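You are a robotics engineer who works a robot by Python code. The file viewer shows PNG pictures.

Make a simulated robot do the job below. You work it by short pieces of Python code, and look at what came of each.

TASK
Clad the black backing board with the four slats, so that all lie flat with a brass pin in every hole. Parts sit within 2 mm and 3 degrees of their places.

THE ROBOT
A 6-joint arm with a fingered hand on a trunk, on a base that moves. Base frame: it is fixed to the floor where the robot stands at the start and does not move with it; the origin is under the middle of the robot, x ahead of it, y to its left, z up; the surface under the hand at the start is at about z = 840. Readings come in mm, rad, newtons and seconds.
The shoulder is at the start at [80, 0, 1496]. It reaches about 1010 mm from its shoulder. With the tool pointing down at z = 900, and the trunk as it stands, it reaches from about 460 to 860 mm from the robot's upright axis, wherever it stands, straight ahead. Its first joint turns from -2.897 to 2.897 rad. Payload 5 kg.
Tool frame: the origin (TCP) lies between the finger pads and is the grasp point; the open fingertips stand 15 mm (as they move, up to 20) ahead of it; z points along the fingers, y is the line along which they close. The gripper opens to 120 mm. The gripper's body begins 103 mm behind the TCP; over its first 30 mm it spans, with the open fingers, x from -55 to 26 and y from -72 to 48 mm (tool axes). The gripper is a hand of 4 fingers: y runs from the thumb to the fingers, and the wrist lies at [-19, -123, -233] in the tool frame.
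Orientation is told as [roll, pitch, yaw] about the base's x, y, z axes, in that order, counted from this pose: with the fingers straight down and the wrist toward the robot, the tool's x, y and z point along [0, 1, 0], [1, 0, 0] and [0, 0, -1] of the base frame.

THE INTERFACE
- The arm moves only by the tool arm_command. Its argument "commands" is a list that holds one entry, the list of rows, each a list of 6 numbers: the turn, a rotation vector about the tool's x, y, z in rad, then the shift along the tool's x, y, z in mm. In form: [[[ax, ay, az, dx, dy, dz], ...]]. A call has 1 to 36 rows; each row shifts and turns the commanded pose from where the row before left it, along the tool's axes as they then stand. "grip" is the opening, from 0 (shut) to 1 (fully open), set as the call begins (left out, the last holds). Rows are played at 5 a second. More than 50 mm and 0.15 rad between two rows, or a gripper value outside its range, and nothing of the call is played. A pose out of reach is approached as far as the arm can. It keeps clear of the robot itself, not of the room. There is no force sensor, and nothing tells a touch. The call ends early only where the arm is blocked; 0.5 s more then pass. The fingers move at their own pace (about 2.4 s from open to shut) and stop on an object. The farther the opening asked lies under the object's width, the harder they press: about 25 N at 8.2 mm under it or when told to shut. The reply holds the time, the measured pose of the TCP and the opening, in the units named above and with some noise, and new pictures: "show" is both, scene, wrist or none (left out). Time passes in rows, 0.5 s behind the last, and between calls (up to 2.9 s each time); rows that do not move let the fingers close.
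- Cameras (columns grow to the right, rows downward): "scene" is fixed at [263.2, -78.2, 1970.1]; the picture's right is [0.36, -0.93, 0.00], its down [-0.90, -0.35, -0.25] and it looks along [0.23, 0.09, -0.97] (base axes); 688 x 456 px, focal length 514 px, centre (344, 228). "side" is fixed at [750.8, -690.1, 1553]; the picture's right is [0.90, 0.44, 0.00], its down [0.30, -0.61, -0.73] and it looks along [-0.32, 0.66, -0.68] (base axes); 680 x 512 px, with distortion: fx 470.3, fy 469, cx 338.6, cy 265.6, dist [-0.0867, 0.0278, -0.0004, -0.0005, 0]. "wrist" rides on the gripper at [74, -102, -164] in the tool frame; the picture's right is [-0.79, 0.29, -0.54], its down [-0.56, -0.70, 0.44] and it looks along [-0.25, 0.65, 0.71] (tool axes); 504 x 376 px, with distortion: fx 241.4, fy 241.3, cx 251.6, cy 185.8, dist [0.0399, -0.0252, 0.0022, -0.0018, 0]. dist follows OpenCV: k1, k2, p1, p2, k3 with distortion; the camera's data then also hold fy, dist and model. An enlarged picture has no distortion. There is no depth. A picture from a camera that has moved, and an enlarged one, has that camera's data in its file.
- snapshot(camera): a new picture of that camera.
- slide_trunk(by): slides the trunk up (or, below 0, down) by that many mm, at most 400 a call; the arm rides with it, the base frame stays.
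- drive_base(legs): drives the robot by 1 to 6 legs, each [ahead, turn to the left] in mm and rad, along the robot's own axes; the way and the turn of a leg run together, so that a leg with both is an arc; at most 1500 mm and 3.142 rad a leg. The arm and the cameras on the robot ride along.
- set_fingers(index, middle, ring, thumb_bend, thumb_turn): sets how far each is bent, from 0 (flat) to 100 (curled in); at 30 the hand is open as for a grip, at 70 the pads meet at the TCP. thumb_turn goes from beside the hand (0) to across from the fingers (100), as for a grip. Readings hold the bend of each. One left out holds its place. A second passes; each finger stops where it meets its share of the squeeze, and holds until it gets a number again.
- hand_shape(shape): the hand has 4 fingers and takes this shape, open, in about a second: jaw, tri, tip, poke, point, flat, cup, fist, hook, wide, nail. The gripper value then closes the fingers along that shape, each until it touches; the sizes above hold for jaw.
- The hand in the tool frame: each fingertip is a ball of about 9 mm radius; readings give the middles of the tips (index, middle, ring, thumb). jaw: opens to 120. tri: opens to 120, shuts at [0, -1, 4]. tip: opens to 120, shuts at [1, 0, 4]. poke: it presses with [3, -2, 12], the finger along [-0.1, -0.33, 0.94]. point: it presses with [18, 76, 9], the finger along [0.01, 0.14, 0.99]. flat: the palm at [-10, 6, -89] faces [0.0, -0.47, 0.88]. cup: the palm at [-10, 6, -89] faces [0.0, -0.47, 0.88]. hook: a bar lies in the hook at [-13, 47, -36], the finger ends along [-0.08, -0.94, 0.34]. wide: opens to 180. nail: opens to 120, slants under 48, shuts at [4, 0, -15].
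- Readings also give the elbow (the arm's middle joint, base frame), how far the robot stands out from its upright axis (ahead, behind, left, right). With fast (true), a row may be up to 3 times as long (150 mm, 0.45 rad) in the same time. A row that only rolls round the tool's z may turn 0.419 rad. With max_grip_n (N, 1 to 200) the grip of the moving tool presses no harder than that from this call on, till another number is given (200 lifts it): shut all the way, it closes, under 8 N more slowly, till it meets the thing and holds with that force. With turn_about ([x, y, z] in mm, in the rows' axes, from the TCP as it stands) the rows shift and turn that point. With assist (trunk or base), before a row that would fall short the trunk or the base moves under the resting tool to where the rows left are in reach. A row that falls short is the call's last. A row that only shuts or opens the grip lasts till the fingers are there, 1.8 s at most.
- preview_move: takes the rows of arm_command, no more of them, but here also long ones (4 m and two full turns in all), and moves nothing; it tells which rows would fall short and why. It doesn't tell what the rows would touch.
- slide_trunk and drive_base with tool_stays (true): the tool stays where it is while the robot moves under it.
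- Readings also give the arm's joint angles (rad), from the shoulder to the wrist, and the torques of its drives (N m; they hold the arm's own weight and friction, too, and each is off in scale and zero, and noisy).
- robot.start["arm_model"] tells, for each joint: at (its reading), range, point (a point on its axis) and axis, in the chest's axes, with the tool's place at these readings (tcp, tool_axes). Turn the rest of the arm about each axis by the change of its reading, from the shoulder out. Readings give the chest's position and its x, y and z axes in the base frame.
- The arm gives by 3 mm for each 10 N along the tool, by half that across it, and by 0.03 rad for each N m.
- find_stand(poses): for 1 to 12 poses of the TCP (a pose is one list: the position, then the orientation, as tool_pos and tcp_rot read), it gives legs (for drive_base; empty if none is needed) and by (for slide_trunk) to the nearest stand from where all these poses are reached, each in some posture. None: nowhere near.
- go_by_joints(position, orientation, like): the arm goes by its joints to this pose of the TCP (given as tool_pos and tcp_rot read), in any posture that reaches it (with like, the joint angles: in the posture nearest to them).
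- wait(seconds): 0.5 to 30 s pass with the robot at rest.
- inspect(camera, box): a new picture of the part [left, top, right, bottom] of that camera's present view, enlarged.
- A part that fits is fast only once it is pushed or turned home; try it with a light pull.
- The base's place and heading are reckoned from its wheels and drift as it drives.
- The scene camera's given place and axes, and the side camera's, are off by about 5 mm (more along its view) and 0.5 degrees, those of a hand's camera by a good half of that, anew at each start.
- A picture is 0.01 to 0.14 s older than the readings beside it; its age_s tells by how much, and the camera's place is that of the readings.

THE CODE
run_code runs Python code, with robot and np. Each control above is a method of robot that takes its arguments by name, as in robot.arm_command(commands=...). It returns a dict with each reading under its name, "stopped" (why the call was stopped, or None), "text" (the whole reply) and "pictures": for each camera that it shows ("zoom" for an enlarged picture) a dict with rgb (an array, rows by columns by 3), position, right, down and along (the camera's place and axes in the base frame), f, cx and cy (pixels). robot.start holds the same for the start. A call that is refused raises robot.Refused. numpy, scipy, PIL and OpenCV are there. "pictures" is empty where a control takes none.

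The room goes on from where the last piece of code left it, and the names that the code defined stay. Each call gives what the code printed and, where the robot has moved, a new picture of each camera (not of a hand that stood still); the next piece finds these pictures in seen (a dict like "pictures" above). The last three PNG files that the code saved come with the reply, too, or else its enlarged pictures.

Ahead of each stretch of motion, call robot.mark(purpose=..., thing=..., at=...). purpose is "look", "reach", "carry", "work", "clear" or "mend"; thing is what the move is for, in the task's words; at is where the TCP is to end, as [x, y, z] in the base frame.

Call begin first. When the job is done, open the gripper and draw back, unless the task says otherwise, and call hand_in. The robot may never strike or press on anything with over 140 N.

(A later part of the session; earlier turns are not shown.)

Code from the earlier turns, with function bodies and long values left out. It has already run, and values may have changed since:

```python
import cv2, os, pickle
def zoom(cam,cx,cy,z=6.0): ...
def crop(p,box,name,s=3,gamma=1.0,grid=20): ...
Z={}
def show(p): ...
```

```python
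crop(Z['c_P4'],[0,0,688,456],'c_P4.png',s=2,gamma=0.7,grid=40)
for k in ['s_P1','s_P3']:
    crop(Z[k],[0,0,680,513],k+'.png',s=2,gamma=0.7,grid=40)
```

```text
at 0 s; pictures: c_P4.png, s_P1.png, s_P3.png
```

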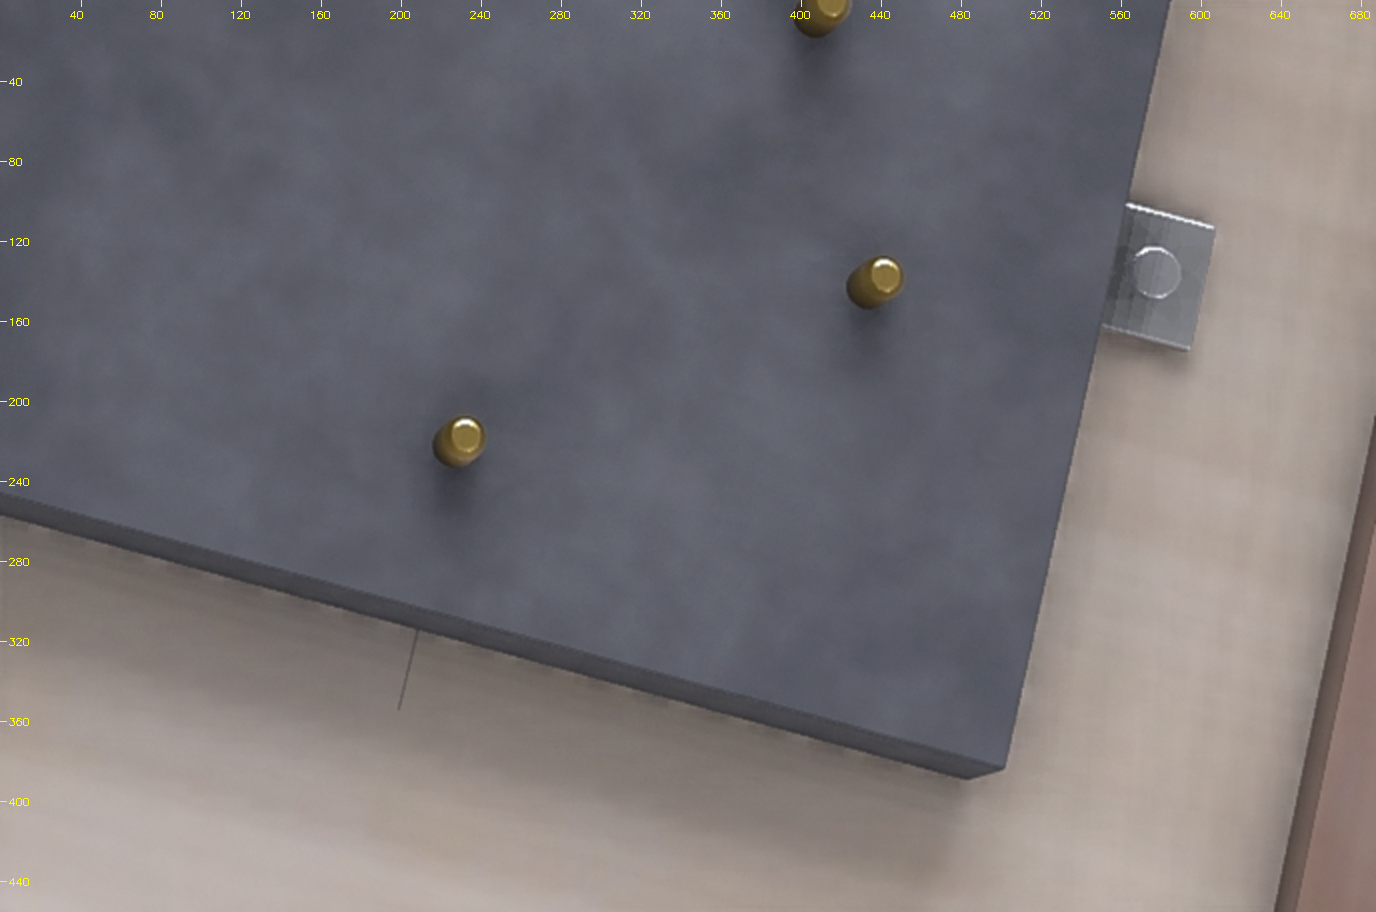

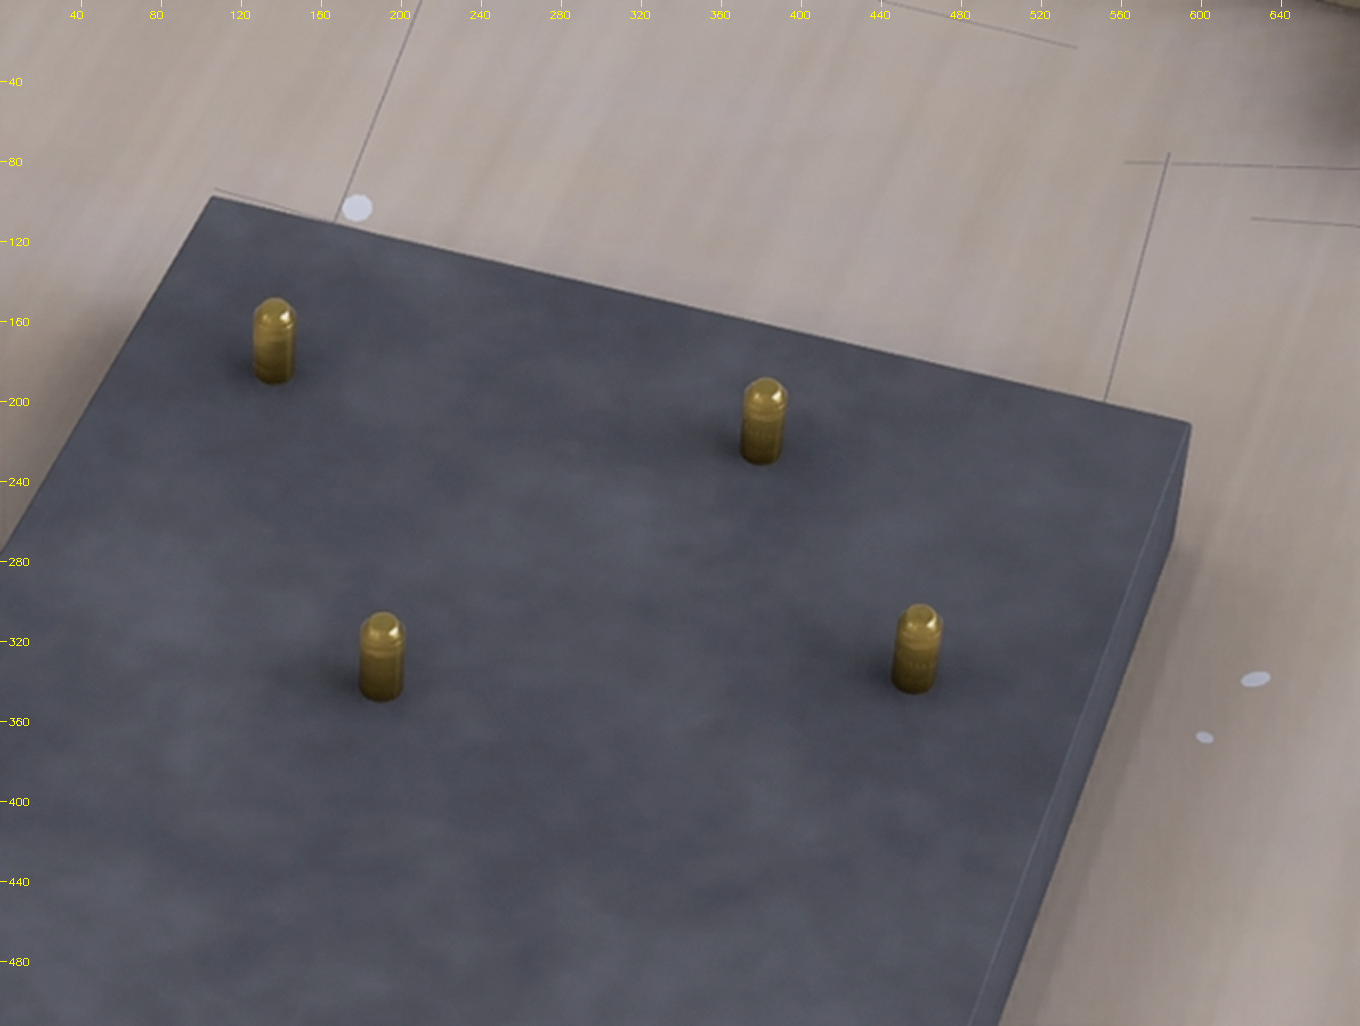

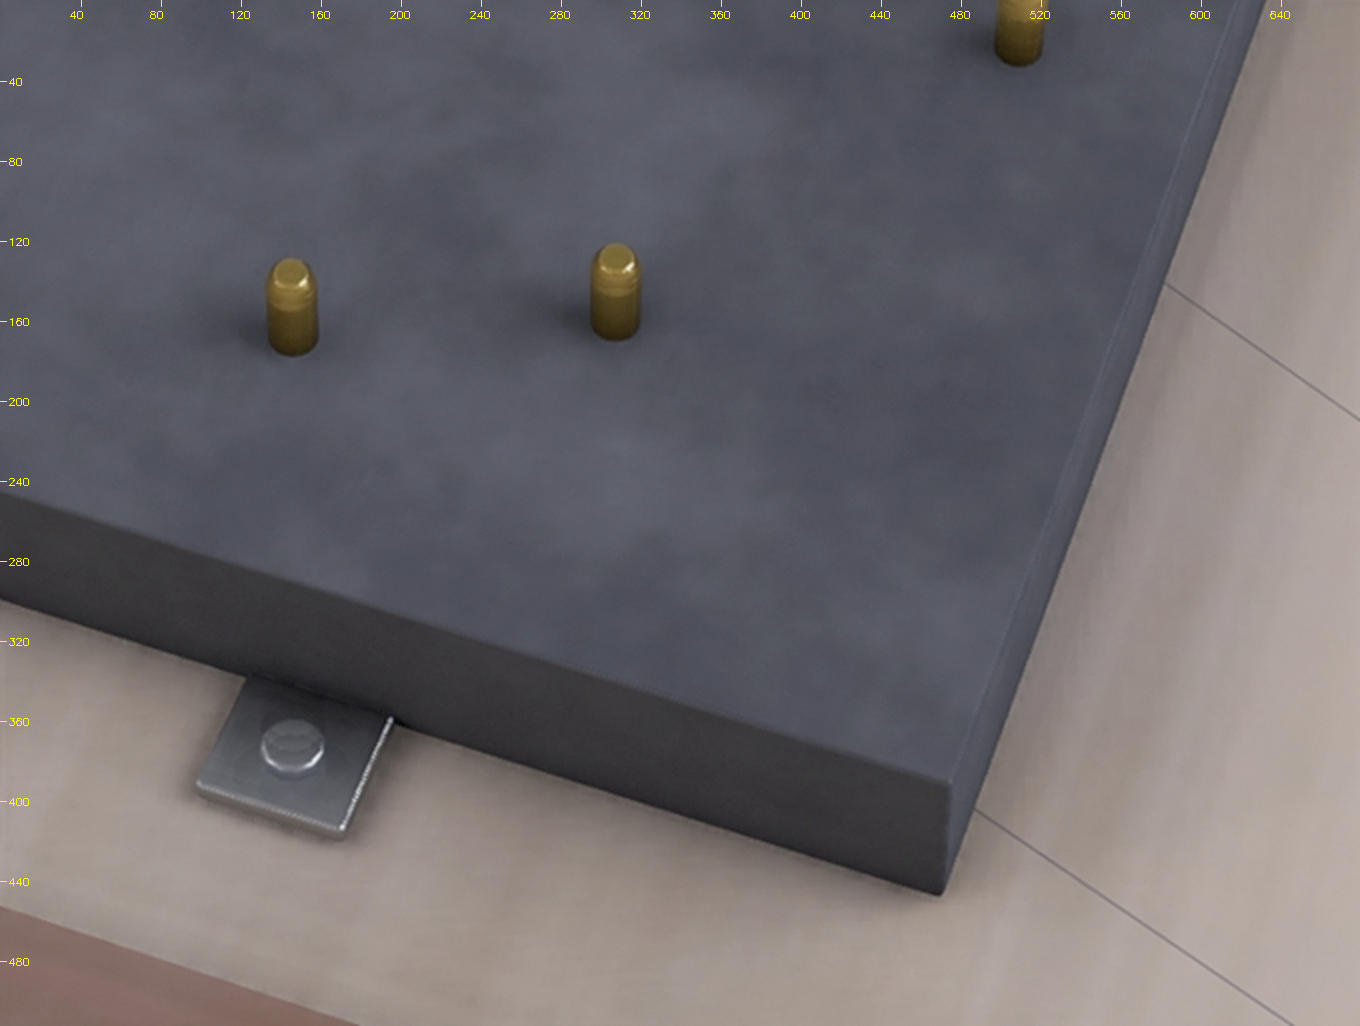

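```python
for k in ['s_P2','s_B2','s_A']:
    crop(Z[k],[0,0,680,513],k+'.png',s=2,gamma=0.7,grid=40)
```

```text
at 0 s; pictures: s_P2.png, s_B2.png, s_A.png
```

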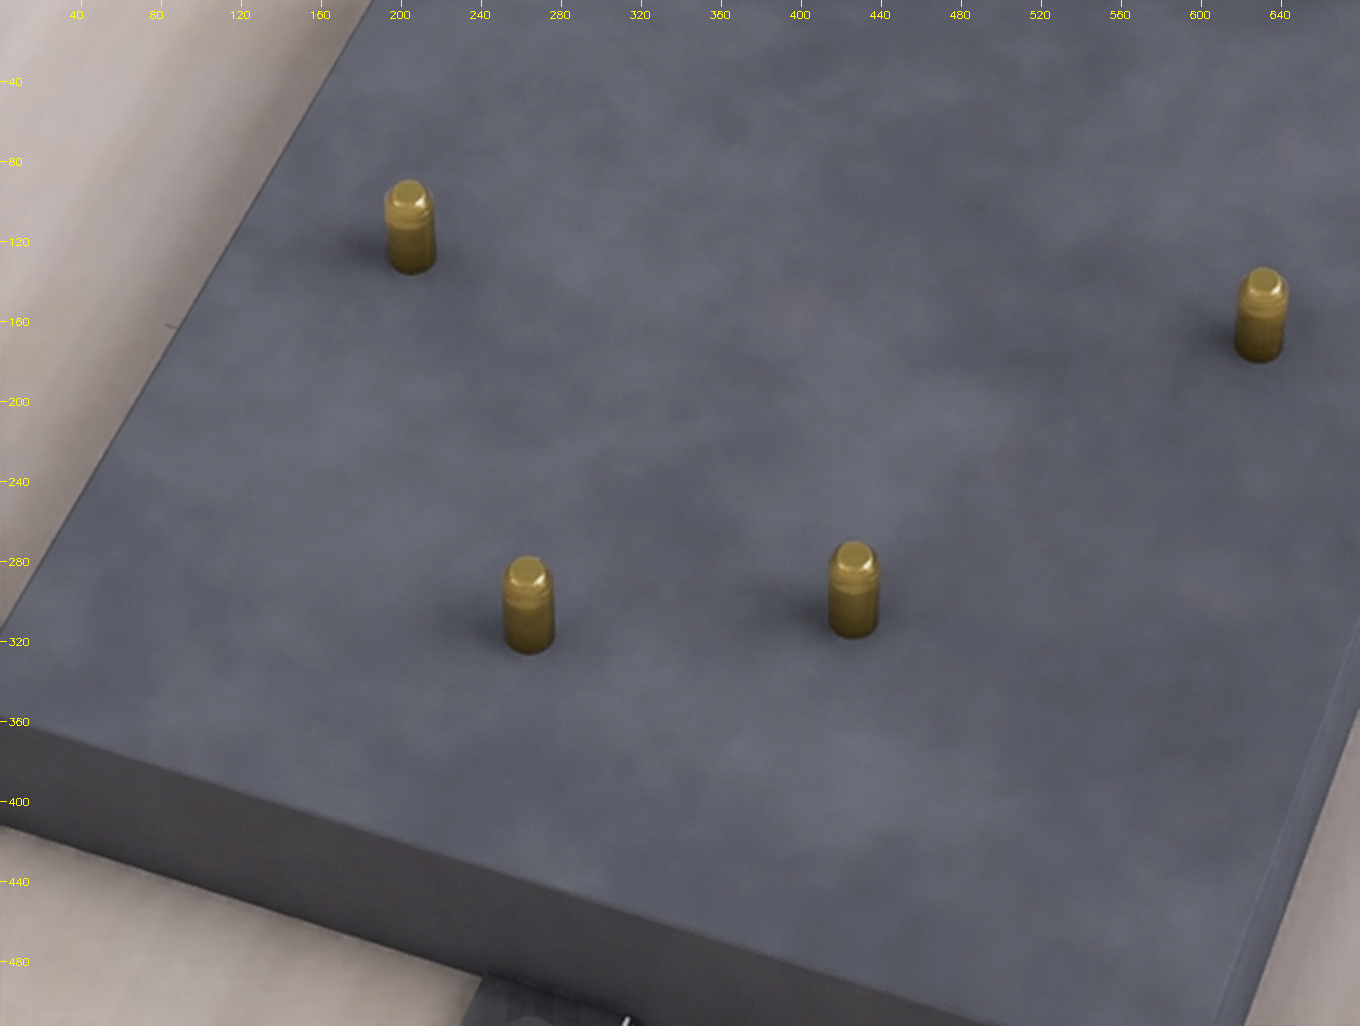

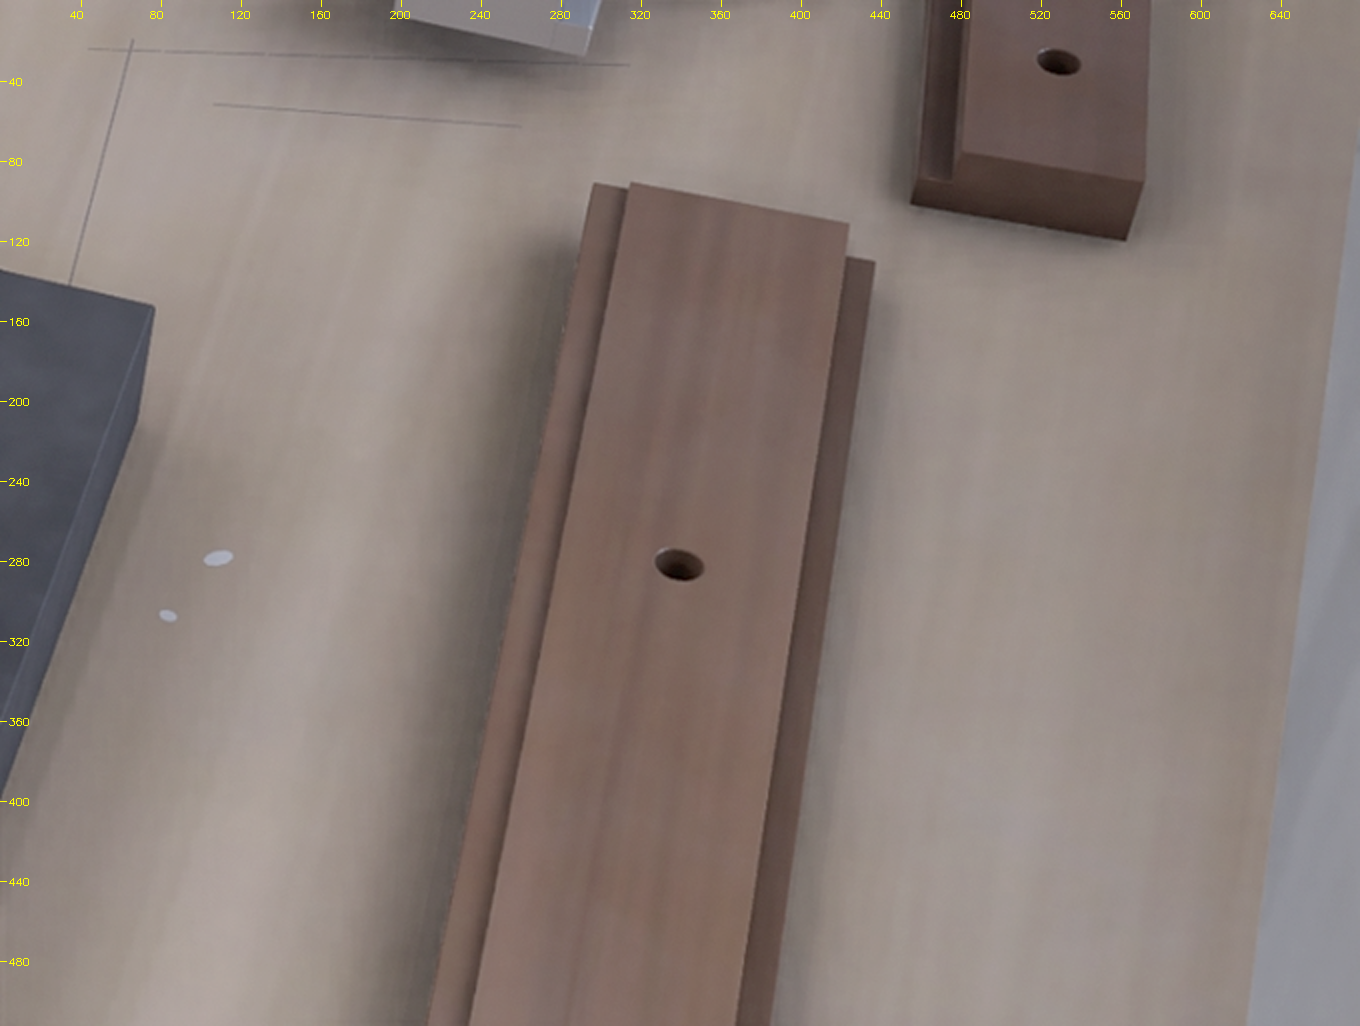

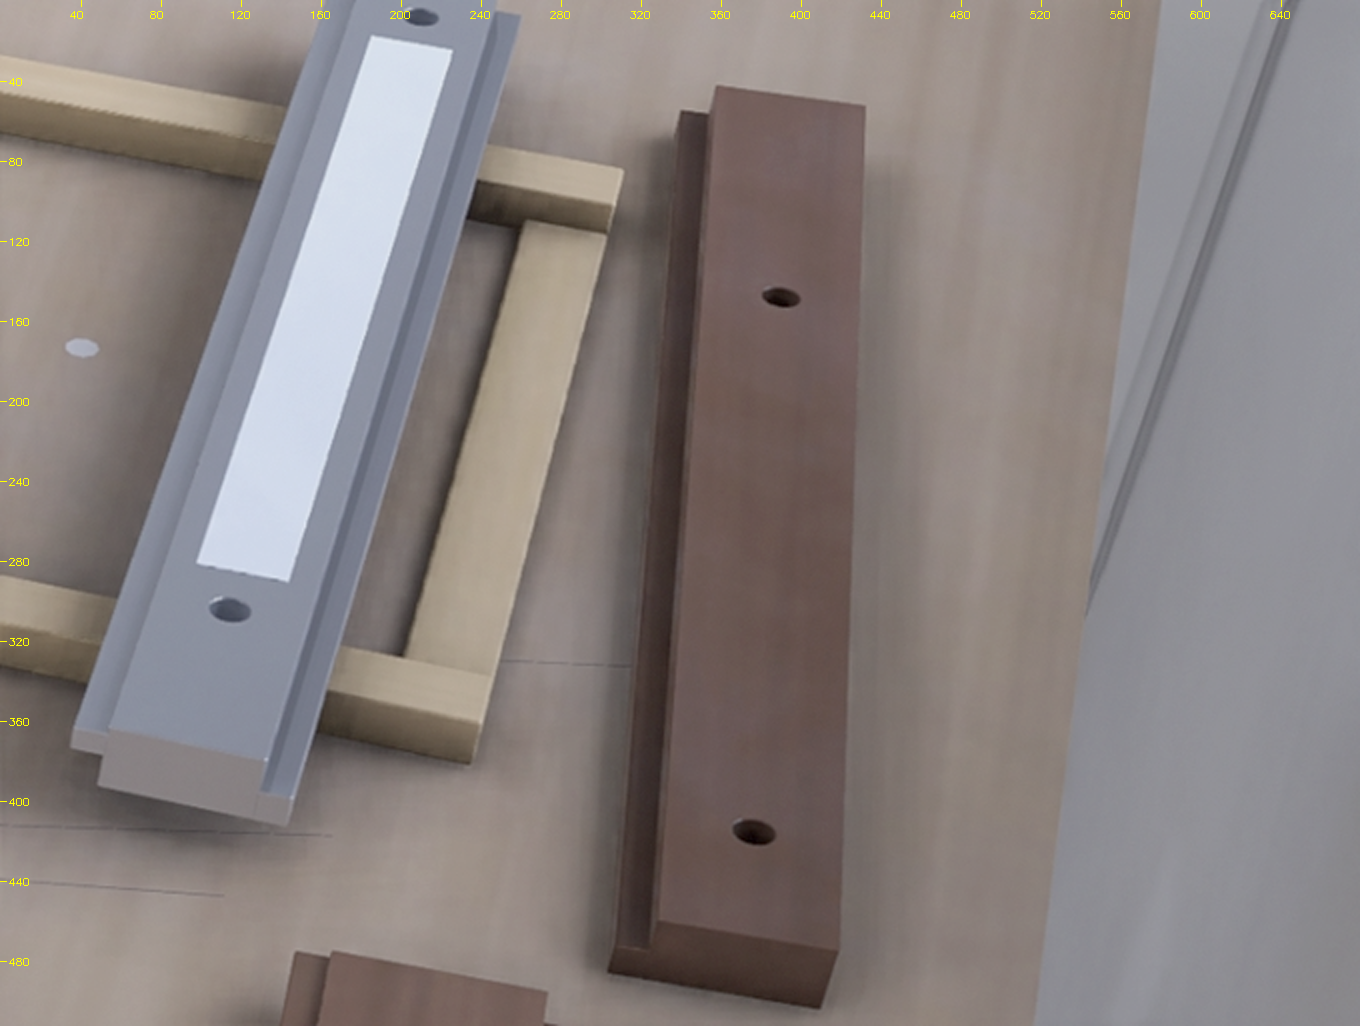

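```python
for k in ['s_D1','s_D2','s_g_near']:
    crop(Z[k],[0,0,680,513],k+'.png',s=2,gamma=0.7,grid=40)
```

```text
at 0 s; pictures: s_D1.png, s_D2.png, s_g_near.png
```

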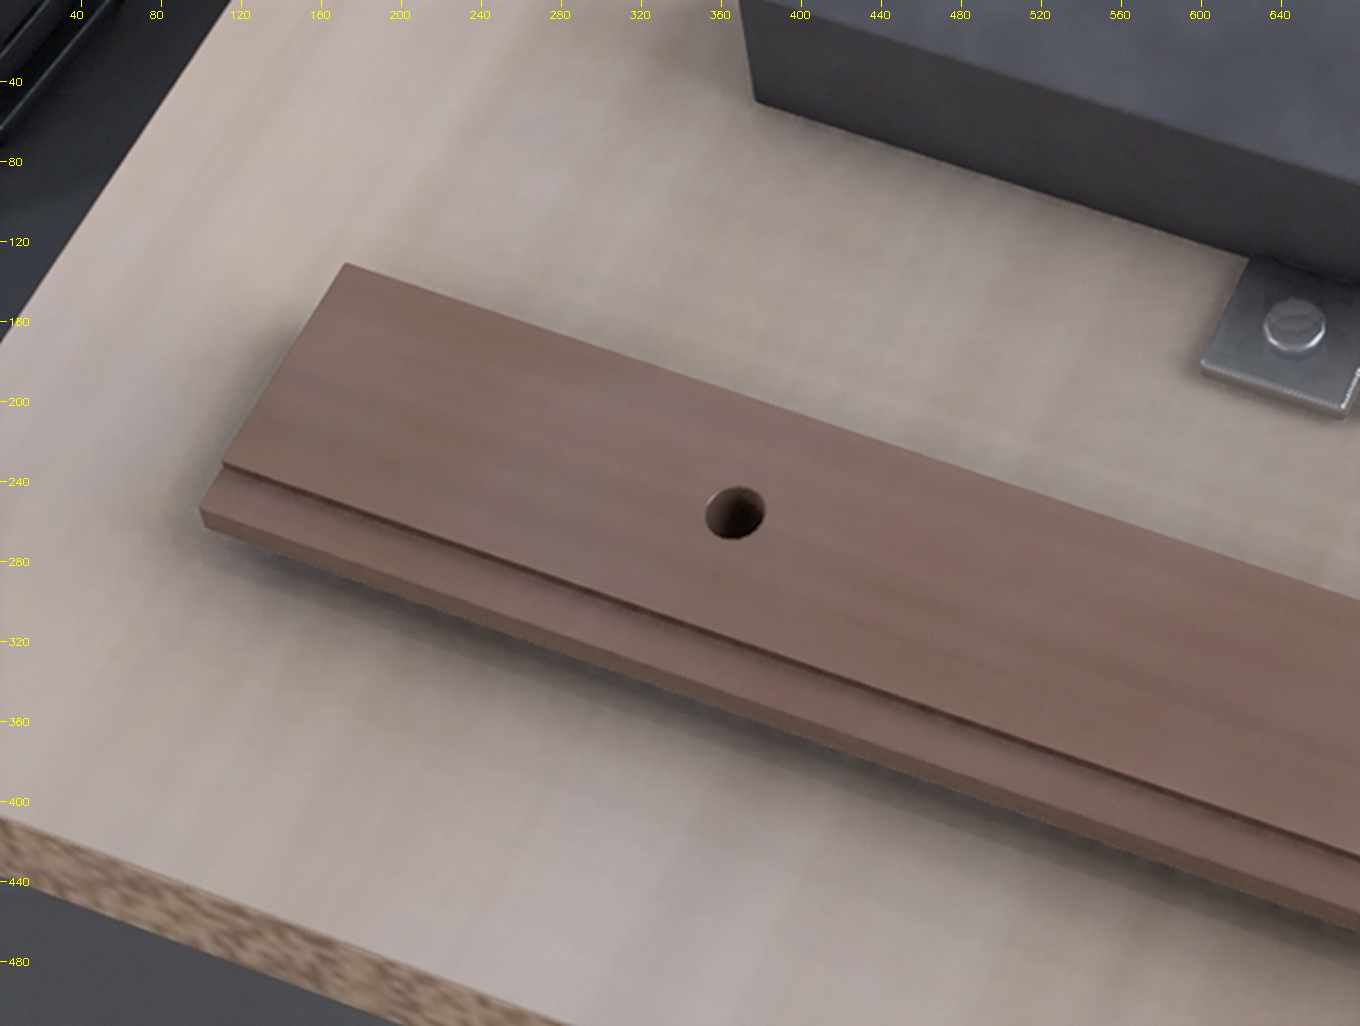

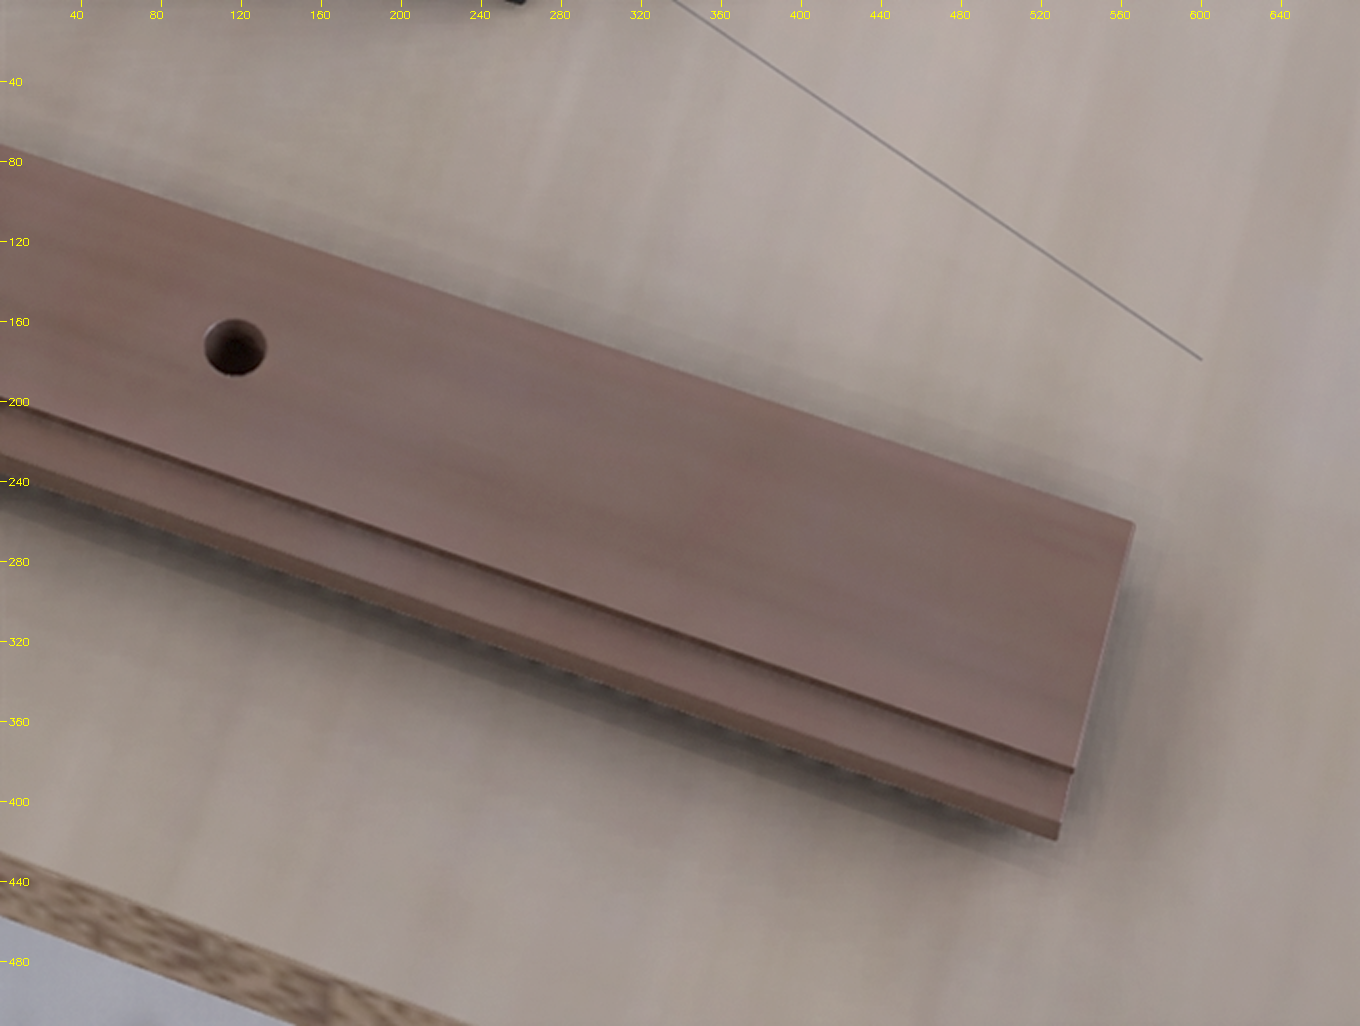

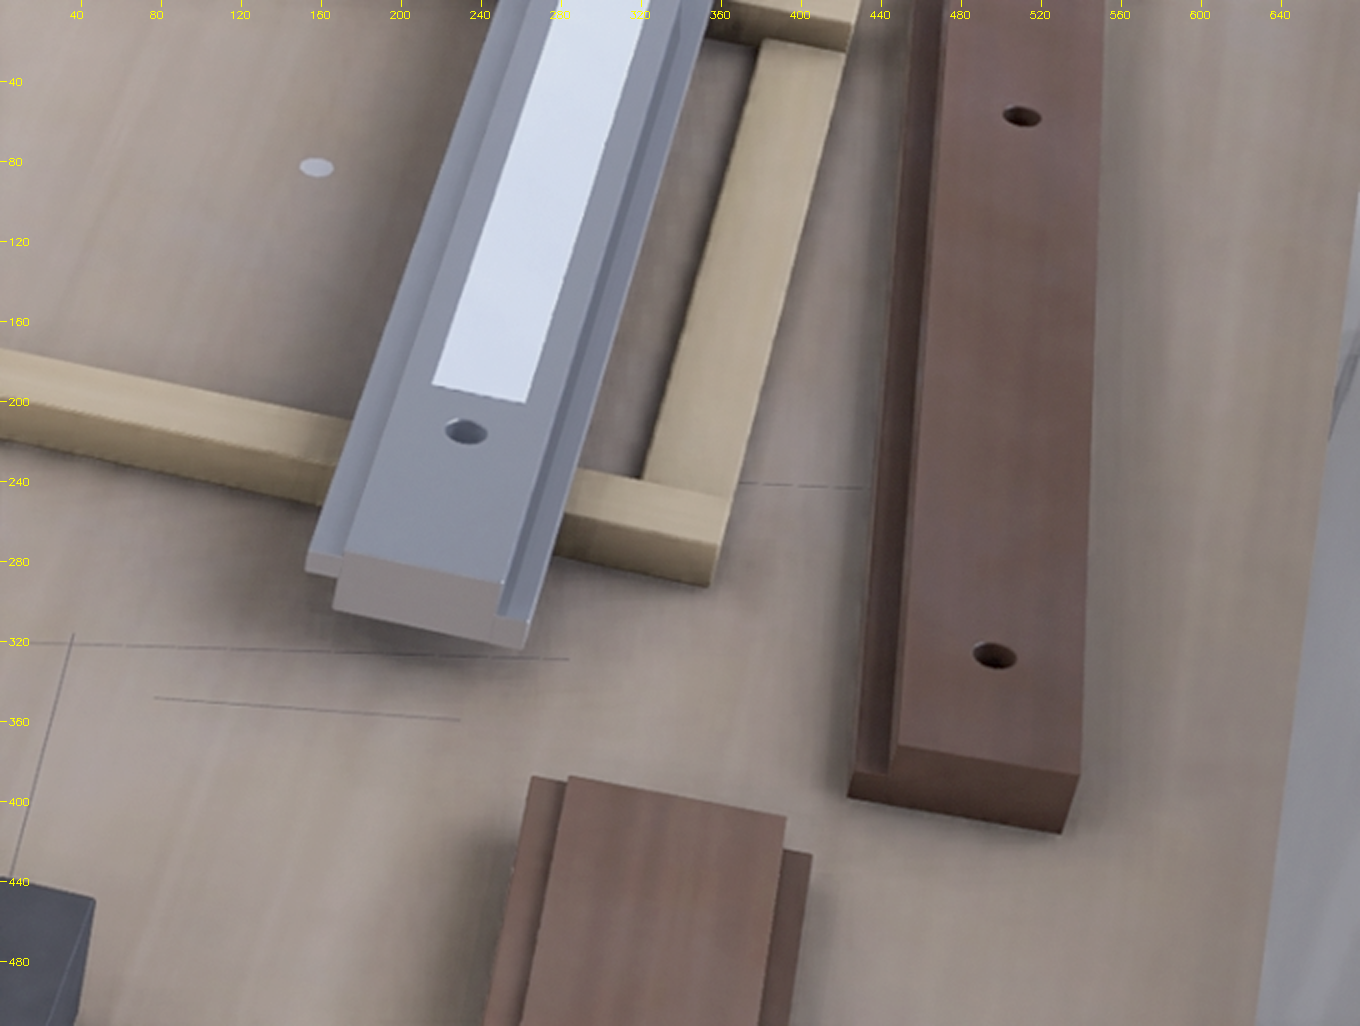

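```python
from scipy.spatial.transform import Rotation as Rot
from scipy.optimize import least_squares
np.set_printoptions(precision=2,suppress=True,linewidth=160)
obs=[]  # (name, cam, pic, u, v)
def add(name,key,X,Y,s=2.0,off=(0,0)):
    cam={'c':'scene','s':'side','w':'wrist'}[key[0]]
    obs.append((name,cam,key,off[0]+(X+0.5)/s,off[1]+(Y+0.5)/s))
L=[('bc_FL','c_P1',406,123,'s_P1',1191,423),('bc_NL','c_P2',105,586,'s_P1',212,196),('bc_FR','c_P3',1229,264,'s_P3',950,781),('bb_NR','c_P4',968,779,'s_D1',756,101),
('p1L','c_P1',813,372,'s_P1',920,613),('p2L','c_P1',485,519,'s_P1',766,386),('p3L','c_P2',873,340,'s_P1',383,622),('p4L','c_P2',396,482,'s_P1',275,306),
('p1R','c_P3',478,209,'s_P2',1264,279),('p2R','c_P3',831,541,'s_P2',854,554),('p3R','c_P3',885,815,'s_P2',527,570),('p4R','c_P4',466,435,'s_P2',408,192),
('t_spot1','c_P1',610,101,'s_P1',1255,679),('t_spot2','c_P1',696,152,'s_P1',1204,737),('t_scr','c_D1',516,37,'s_D2',1202,360),
('A_h1','c_A1',689,297,'s_A',781,297),('A_h2','c_A2',825,122,'s_A',754,832),('A_c1','c_A1',253,136,'s_A',865,105),('A_c2','c_A1',203,295,'s_A',716,86),
('A_c3','c_A2',1017,72,'s_A',837,949),('A_c4','c_A2',981,237,'s_A',658,920),('A_t1','c_A1',208,345,'s_A',680,111),('A_b1','c_A2',980,299,'s_A',608,971),('A_b2','c_A2',1025,105,'s_A',820,1008),
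('G_h1','c_A1',116,616,'s_A',421,17),('G_h2','c_A2',524,598,'s_A',230,609),('G_w1','c_A1',201,588,'s_A',452,50),('G_w2','c_A1',166,679,'s_A',371,36),('G_w3','c_A2',469,532,'s_A',289,581),('G_w4','c_A2',438,625,'s_A',197,563),
('G_c3','c_A2',800,587,'s_A',267,759),('G_c4','c_A2',748,741,'s_A',111,729),('G_l','c_A2',743,779,'s_A',74,729),('G_t','c_A2',816,570,'s_A',293,797),
('B_h1','c_B1',789,393,'s_B2',679,564),('B_c1','c_B1',263,178,'s_B2',849,224),('B_c2','c_B1',211,377,'s_B2',631,182),('B_l','c_B1',202,412,'s_B2',594,183),('B_t','c_B1',275,163,'s_B2',875,261),
('D_h1','c_D1',696,729,'s_D2',235,347),('D_h2','c_D2',667,391,'s_D1',735,513),('D_c1','c_D1',724,81,'s_D2',1134,522),('D_c2','c_D1',916,130,'s_D2',1074,767),('D_l1','c_D1',949,141,'s_D2',1060,823),
('D_c3','c_D2',483,777,'s_D1',346,263),('D_c4','c_D2',688,834,'s_D1',223,461),('D_l2','c_D2',723,845,'s_D1',199,507),
('r_1','c_A2',623,367,'s_A',491,676),('r_2','c_A1',375,431,'s_A',624,169)]
for n,k1,x1,y1,k2,x2,y2 in L:
    add(n,k1,x1,y1); add(n,k2,x2,y2)
for n,x1,y1,x2,y2 in [('B_h2',908,428,437,151),('B_c3',1079,357,607,421),('B_c4',1040,562,194,321)]:
    add(n,'c_B2',x1,y1); add(n,'s_b_near',x2,y2,3.0,(200,200))
def camRT(p,d=None,cam=None):
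    R=np.array([p['right'],p['down'],p['along']],float)
    U,_,Vt=np.linalg.svd(R); R=U@Vt
    C=np.array(p['position'],float)
    if d is not None:
        C=C+R.T@d[:3]; R=Rot.from_rotvec(d[3:]).as_matrix()@R
    return R,C
def proj(p,X,d=None):
    R,C=camRT(p,d); x=(np.asarray(X,float)-C)@R.T
    xn=x[...,0]/x[...,2]; yn=x[...,1]/x[...,2]
    if p.get('dist') is not None:
        k1,k2,p1,p2,k3=p['dist']; r2=xn*xn+yn*yn; k=1+k1*r2+k2*r2**2+k3*r2**3
        xn,yn=xn*k+2*p1*xn*yn+p2*(r2+2*xn*xn), yn*k+p1*(r2+2*yn*yn)+2*p2*xn*yn
    return np.stack([p['f']*xn+p['cx'],p.get('fy',p['f'])*yn+p['cy']],-1)
def ray(p,u,v,d=None):
    R,C=camRT(p,d)
    if p.get('dist') is not None:
        K=np.array([[p['f'],0,p['cx']],[0,p.get('fy',p['f']),p['cy']],[0,0,1]])
        xn,yn=cv2.undistortPoints(np.array([[[u,v]]],float),K,np.array(p['dist'],float))[0,0]
    else: xn,yn=(u-p['cx'])/p['f'],(v-p['cy'])/p['f']
    w=R.T@np.array([xn,yn,1]); return C,w/np.linalg.norm(w)
def tri(rays):
    A=np.zeros((3,3));b=np.zeros(3)
    for C,w in rays:
        M=np.eye(3)-np.outer(w,w);A+=M;b+=M@C
    X=np.linalg.solve(A,b)
    return X,[float(np.linalg.norm(np.cross(X-C,w))) for C,w in rays]
def onz(p,u,v,z,d=None):
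    C,w=ray(p,u,v,d); return C+w*(z-C[2])/w[2]
names=list(dict.fromkeys(o[0] for o in obs))
for n in names:
    X,e=tri([ray(Z[o[2]],o[3],o[4]) for o in obs if o[0]==n]); print(n,X,np.round(e[0],2))
Z['w0_a']=zoom('wrist',130,235,3)
Z['w0_b']=zoom('wrist',340,320,3)
crop(Z['w0_a'],[0,0,504,376],'a.png',s=2,gamma=0.7,grid=40)
crop(Z['w0_b'],[0,0,504,376],'b.png',s=2,gamma=0.7,grid=40)
show(Z['w0_a'])
```

```text
bc_FL [571.28 104.85 868.8 ] 4.04
bc_NL [376.31  85.17 868.77] 4.26
bc_FR [ 607.36 -256.66  868.14] 3.11
bb_NR [ 412.4  -276.3   838.16] 3.76
p1L [549.12  15.16 885.47] 3.67
p2L [501.79  60.77 885.49] 3.93
p3L [464.89 -28.39 885.11] 3.75
p4L [410.43  41.63 885.46] 3.94
p1R [ 563.17 -123.88  884.7 ] 3.33
p2R [ 528.14 -202.84  884.3 ] 3.25
p3R [ 484.76 -227.31  884.06] 3.37
p4R [ 431.35 -167.43  884.54] 3.64
t_spot1 [597.78  74.78 839.13] 4.08
t_spot2 [594.18  55.66 839.11] 3.98
t_scr [ 718.46 -267.49  837.26] 2.79
A_h1 [672.19 482.75 855.64] 5.4
A_h2 [709.54 275.48 855.44] 4.56
A_c1 [672.74 579.04 855.85] 5.78
A_c2 [637.78 572.89 855.35] 5.92
A_c3 [732.89 244.22 855.64] 4.57
A_c4 [698.02 237.4  855.53] 4.3
A_t1 [631.02 571.85 847.08] 5.99
A_b1 [691.47 236.71 840.22] 4.5
A_b2 [733.29 244.43 840.06] 4.7
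G_h1 [566.56 551.09 867.52] 5.48
G_h2 [592.84 286.45 867.71] 4.54
G_w1 [577.58 538.12 867.91] 5.5
G_w2 [557.99 535.83 867.96] 5.52
G_w3 [601.42 301.66 867.95] 4.49
G_w4 [581.82 299.42 867.97] 4.6
G_c3 [614.1  238.38 867.54] 4.16
G_c4 [581.95 235.53 866.54] 4.34
G_l [574.8  233.66 865.45] 4.44
G_t [620.93 239.16 859.43] 4.27
B_h1 [678.15  93.57 855.28] 3.84
B_c1 [683.1  205.47 854.96] 4.27
B_c2 [640.95 198.96 855.22] 4.31
B_l [634.18 198.25 853.09] 4.5
B_t [689.77 206.44 847.15] 4.36
D_h1 [ 595.62 -335.    853.08] 3.02
D_h2 [ 455.88 -348.88  853.22] 3.57
D_c1 [ 718.1  -304.2   852.69] 2.58
D_c2 [ 721.86 -340.88  852.54] 2.51
D_l1 [ 722.7  -347.87  850.52] 2.66
D_c3 [ 379.74 -338.16  853.57] 3.79
D_c4 [ 383.42 -374.72  853.34] 3.67
D_l2 [ 383.94 -381.65  851.33] 3.81
r_1 [646.71 290.18 864.18] 2.24
r_2 [625.15 530.47 851.31] 5.41
B_h2 [ 707.8  -104.31  854.25] 3.12
B_c3 [ 733.37 -130.41  853.83] 3.17
B_c4 [ 691.23 -136.66  853.61] 3.29
(376, 504, 3) {'f': 727.5, 'cx': 611.6, 'cy': 41.8}
at 0 s; pictures: a.png, b.png
```

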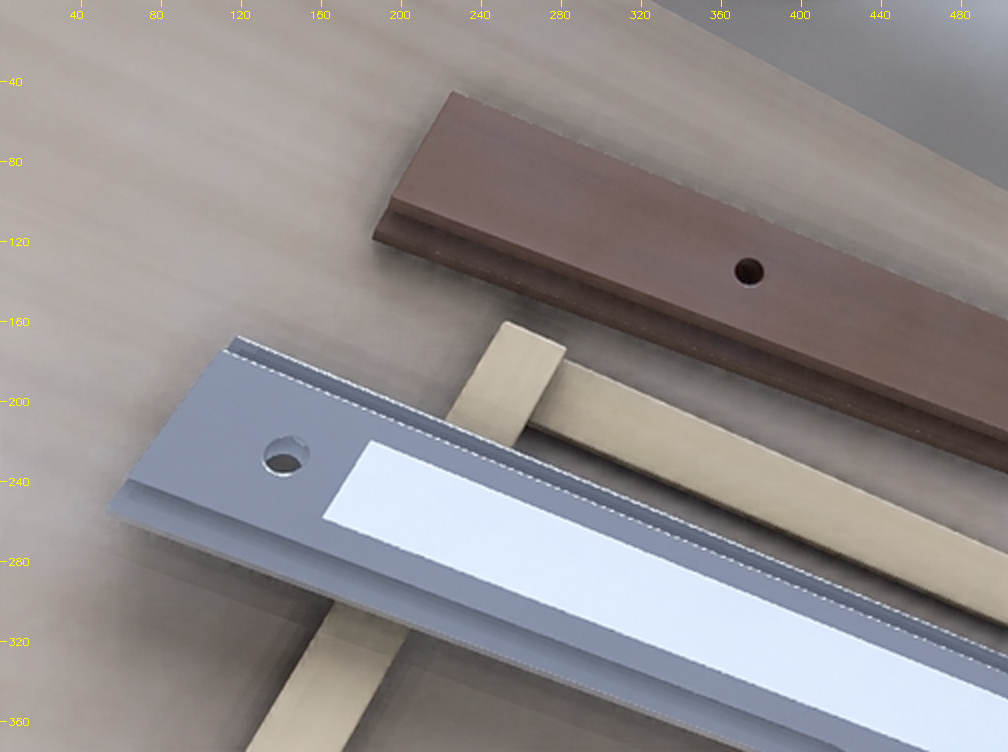

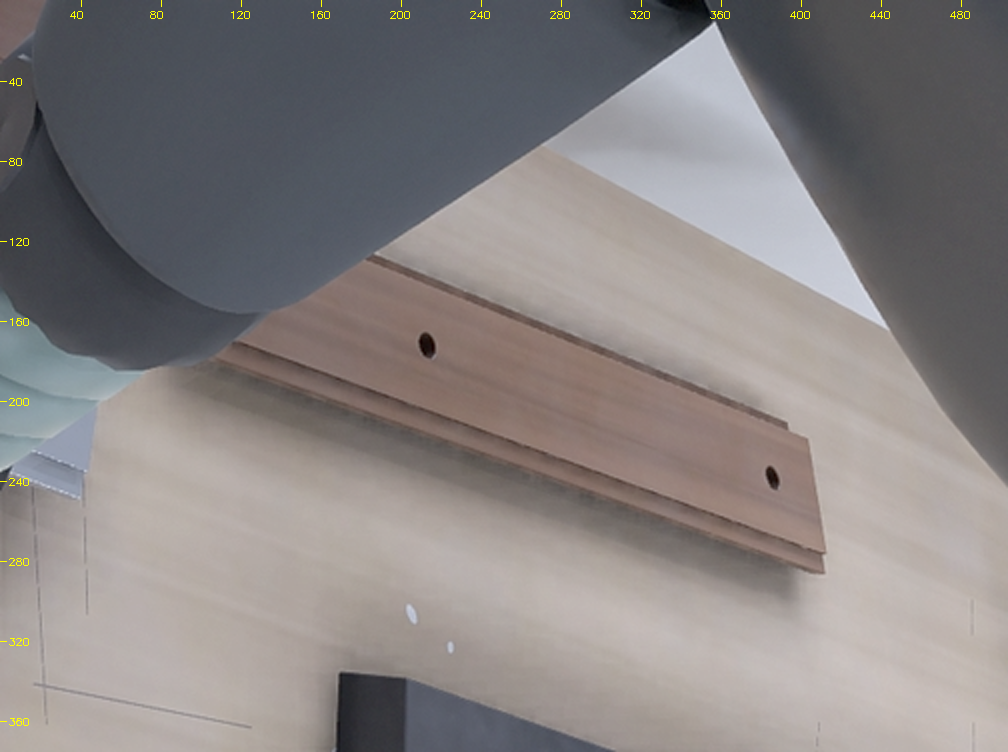

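```python
obs=[o for o in obs if o[0] not in('r_1','G_c4')]
for n,x,y in [('A_h1',749,271),('A_c1',453,91),('A_c2',392,195),('G_h1',286,455),('G_w1',371,441),('G_w2',322,517),('r_2',506,321)]: add(n,'w0_a',x,y)
for n,x,y in [('B_h1',428,345),('B_h2',772,477),('B_c3',808,438),('B_c4',826,551),('t_spot1',411,613),('t_spot2',450,647),('bc_FL',406,679)]: add(n,'w0_b',x,y)
groups={'pin':['p1L','p2L','p3L','p4L','p1R','p2R','p3R','p4R'],'board':['bc_FL','bc_NL','bc_FR'],'table':['t_spot1','t_spot2','t_scr','bb_NR','A_b1','A_b2'],
 'slat':['A_h1','A_h2','A_c1','A_c2','A_c3','A_c4','B_h1','B_h2','B_c1','B_c2','B_c3','B_c4','D_h1','D_h2','D_c1','D_c2','D_c3','D_c4'],'G':['G_h1','G_h2','G_c3'],'Gw':['G_w1','G_w2','G_w3','G_w4']}
CAMS=['scene','side','wrist']
D={c:np.zeros(6) for c in CAMS}
def BA(verbose=True):
    names=list(dict.fromkeys(o[0] for o in obs))
    names=[n for n in names if sum(o[0]==n for o in obs)>1]
    idx={n:i for i,n in enumerate(names)}
    X0=np.array([tri([ray(Z[o[2]],o[3],o[4],D[o[1]]) for o in obs if o[0]==n])[0] for n in names])
    bykey={}
    for o in obs:
        if o[0] in idx: bykey.setdefault((o[1],o[2]),[]).append(o)
    def res(x):
        d={c:x[6*i:6*i+6]*np.array([1,1,1,1e-3,1e-3,1e-3]) for i,c in enumerate(CAMS)}
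        X=x[18:].reshape(-1,3); r=[]
        for (c,k),os_ in bykey.items():
            uv=proj(Z[k],X[[idx[o[0]] for o in os_]],d[c])
            r.append(((uv-np.array([o[3:5] for o in os_]))/0.5).ravel())
        for i,c in enumerate(CAMS):
            s=np.array([3,3,5,5,5,5.])*(0.6 if c=='wrist' else 1)
            r.append(x[6*i:6*i+6]/s)
        for g,ns in groups.items():
            z=X[[idx[n] for n in ns if n in idx],2]; r.append((z-z.mean())/0.15)
        return np.concatenate(r)
    x0=np.concatenate([np.concatenate([D[c]*np.array([1,1,1,1e3,1e3,1e3]) for c in CAMS]),X0.ravel()])
    s=least_squares(res,x0,loss='soft_l1')
    for i,c in enumerate(CAMS): D[c]=s.x[6*i:6*i+6]*np.array([1,1,1,1e-3,1e-3,1e-3])
    P={n:s.x[18:].reshape(-1,3)[idx[n]] for n in names}
    if verbose:
        print('cams',s.x[:18].reshape(3,6))
        for n in names:
            e=[np.round(proj(Z[o[2]],P[n],D[o[1]])-o[3:5],1).tolist() for o in obs if o[0]==n]
            print(n,P[n],e)
    return P
P=BA()
dist=lambda a,b:np.linalg.norm(P[a]-P[b])
for i in '1234': print('row',i,dist('p'+i+'L','p'+i+'R'))
for s in 'ABGD': print(s,dist(s+'_h1',s+'_h2'))
```

```text
cams [[-2.29  0.94 -1.16  4.79 -4.58  6.43]
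 [-1.31  0.53  0.84 -0.95 -2.08  2.41]
 [ 0.58 -0.61  1.81 -1.19 -0.54  1.85]]
bc_FL [568.76 101.57 870.34] [[0.2, 0.2], [-0.0, -0.4], [0.1, -0.3]]
bc_NL [374.35  81.44 870.34] [[0.2, -0.0], [0.0, -0.4]]
bc_FR [ 605.95 -259.36  870.53] [[-0.6, 0.4], [0.2, 0.5]]
bb_NR [ 411.63 -279.58  840.92] [[-0.1, 0.0], [0.0, 0.1]]
p1L [547.01  12.16 886.69] [[-0.2, 0.0], [0.0, 0.3]]
p2L [499.63  57.59 886.66] [[-0.1, 0.2], [0.2, 0.1]]
p3L [463.1  -31.63 886.63] [[0.0, 0.0], [0.0, -0.0]]
p4L [408.51  38.23 886.66] [[-0.1, -0.1], [-0.1, 0.2]]
p1R [ 561.49 -126.85  886.63] [[0.0, 0.0], [0.0, -0.0]]
p2R [ 526.81 -205.85  886.62] [[0.1, -0.1], [-0.0, -0.1]]
p3R [ 483.65 -230.43  886.58] [[0.2, -0.0], [0.0, -0.3]]
p4R [ 430.13 -170.68  886.61] [[0.2, 0.2], [0.2, -0.2]]
t_spot1 [595.36  71.53 840.83] [[0.1, 0.1], [0.3, -0.2], [0.2, 0.1]]
t_spot2 [591.79  52.39 840.86] [[0.1, 0.1], [0.0, -0.2], [0.1, -0.1]]
t_scr [ 716.68 -270.16  840.83] [[0.3, -0.4], [-0.2, -0.2]]
A_h1 [668.28 478.93 856.44] [[0.1, 0.1], [-0.0, 0.0], [-0.1, -0.2]]
A_h2 [706.25 272.38 856.43] [[-0.0, 0.1], [0.1, 0.0]]
A_c1 [668.54 574.97 856.46] [[-0.0, 0.1], [-0.1, 0.2], [-0.0, -0.2]]
A_c2 [633.69 568.61 856.37] [[-0.1, 0.1], [0.4, -0.5], [0.2, 0.3]]
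A_c3 [729.68 241.36 856.47] [[-0.2, 0.5], [0.4, 0.2]]
A_c4 [694.89 234.4  856.46] [[-0.1, -0.2], [-0.2, 0.3]]
A_t1 [626.99 567.61 847.87] [[0.0, 0.4], [0.5, -0.1]]
A_b1 [688.4  233.73 840.97] [[-0.3, 0.2], [0.2, 0.6]]
A_b2 [730.06 241.49 840.94] [[-0.2, 0.7], [0.6, 0.2]]
G_h1 [562.61 546.61 868.5 ] [[-0.0, -0.3], [-0.5, -0.1], [0.1, -0.0]]
G_h2 [589.76 283.1  868.56] [[-0.1, -0.1], [-0.1, 0.2]]
G_w1 [573.76 533.66 868.86] [[0.4, -0.2], [-0.2, -0.0], [-0.4, 0.0]]
G_w2 [554.24 531.59 868.8 ] [[-0.2, -0.3], [0.0, -0.1], [0.2, 0.4]]
G_w3 [598.27 298.25 868.86] [[-0.1, -0.3], [-0.4, 0.2]]
G_w4 [578.72 295.99 868.86] [[-0.1, -0.1], [-0.1, 0.1]]
G_c3 [611.11 235.12 868.55] [[-0.1, -0.6], [-0.6, 0.2]]
G_l [571.92 230.29 866.52] [[0.0, 0.1], [0.1, -0.0]]
G_t [617.93 235.86 860.54] [[-0.0, -0.4], [-0.4, 0.1]]
B_h1 [675.51  90.66 856.53] [[-0.1, -0.0], [-0.1, 0.3], [-0.4, -0.1]]
B_c1 [680.03 202.27 856.38] [[0.2, -0.1], [-0.1, -0.3]]
B_c2 [638.03 195.76 856.42] [[0.0, 0.1], [0.1, -0.1]]
B_l [631.29 195.05 854.25] [[0.0, 0.5], [0.5, -0.1]]
B_t [686.72 203.33 848.36] [[0.0, 0.1], [0.1, -0.0]]
D_h1 [ 594.51 -337.75  856.46] [[-0.2, -0.0], [-0.0, 0.1]]
D_h2 [ 455.26 -351.93  856.44] [[0.0, 0.2], [0.1, 0.0]]
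D_c1 [ 716.47 -306.75  856.38] [[0.2, -0.6], [-0.3, -0.1]]
D_c2 [ 720.29 -343.32  856.42] [[0.0, -0.5], [-0.3, 0.0]]
D_l1 [ 721.08 -350.31  854.39] [[0.0, 0.1], [0.1, -0.0]]
D_c3 [ 379.28 -341.37  856.46] [[-0.1, 0.0], [0.0, 0.1]]
D_c4 [ 383.11 -377.84  856.46] [[-0.3, -0.3], [-0.3, 0.2]]
D_l2 [ 383.66 -384.78  854.6 ] [[0.0, 0.0], [0.0, -0.0]]
r_2 [621.12 526.12 852.31] [[0.2, -0.3], [-0.6, 0.0], [-0.1, -0.1]]
B_h2 [ 705.67 -107.02  856.42] [[-0.1, -0.3], [-0.2, 0.1], [0.1, 0.0]]
B_c3 [ 731.16 -133.17  856.39] [[0.3, 0.2], [0.1, -0.3], [-0.1, -0.1]]
B_c4 [ 689.21 -139.53  856.33] [[0.5, 0.1], [0.4, -0.6], [-0.0, 0.9]]
row 1 139.75770556994078
row 2 264.83615487381945
row 3 199.85309919158712
row 4 210.02867348277675
A 210.01696136103186
B 199.96718707562187
G 264.9108431360586
D 139.96615245153288
at 0 s; pictures: none, as the robot has not moved
```

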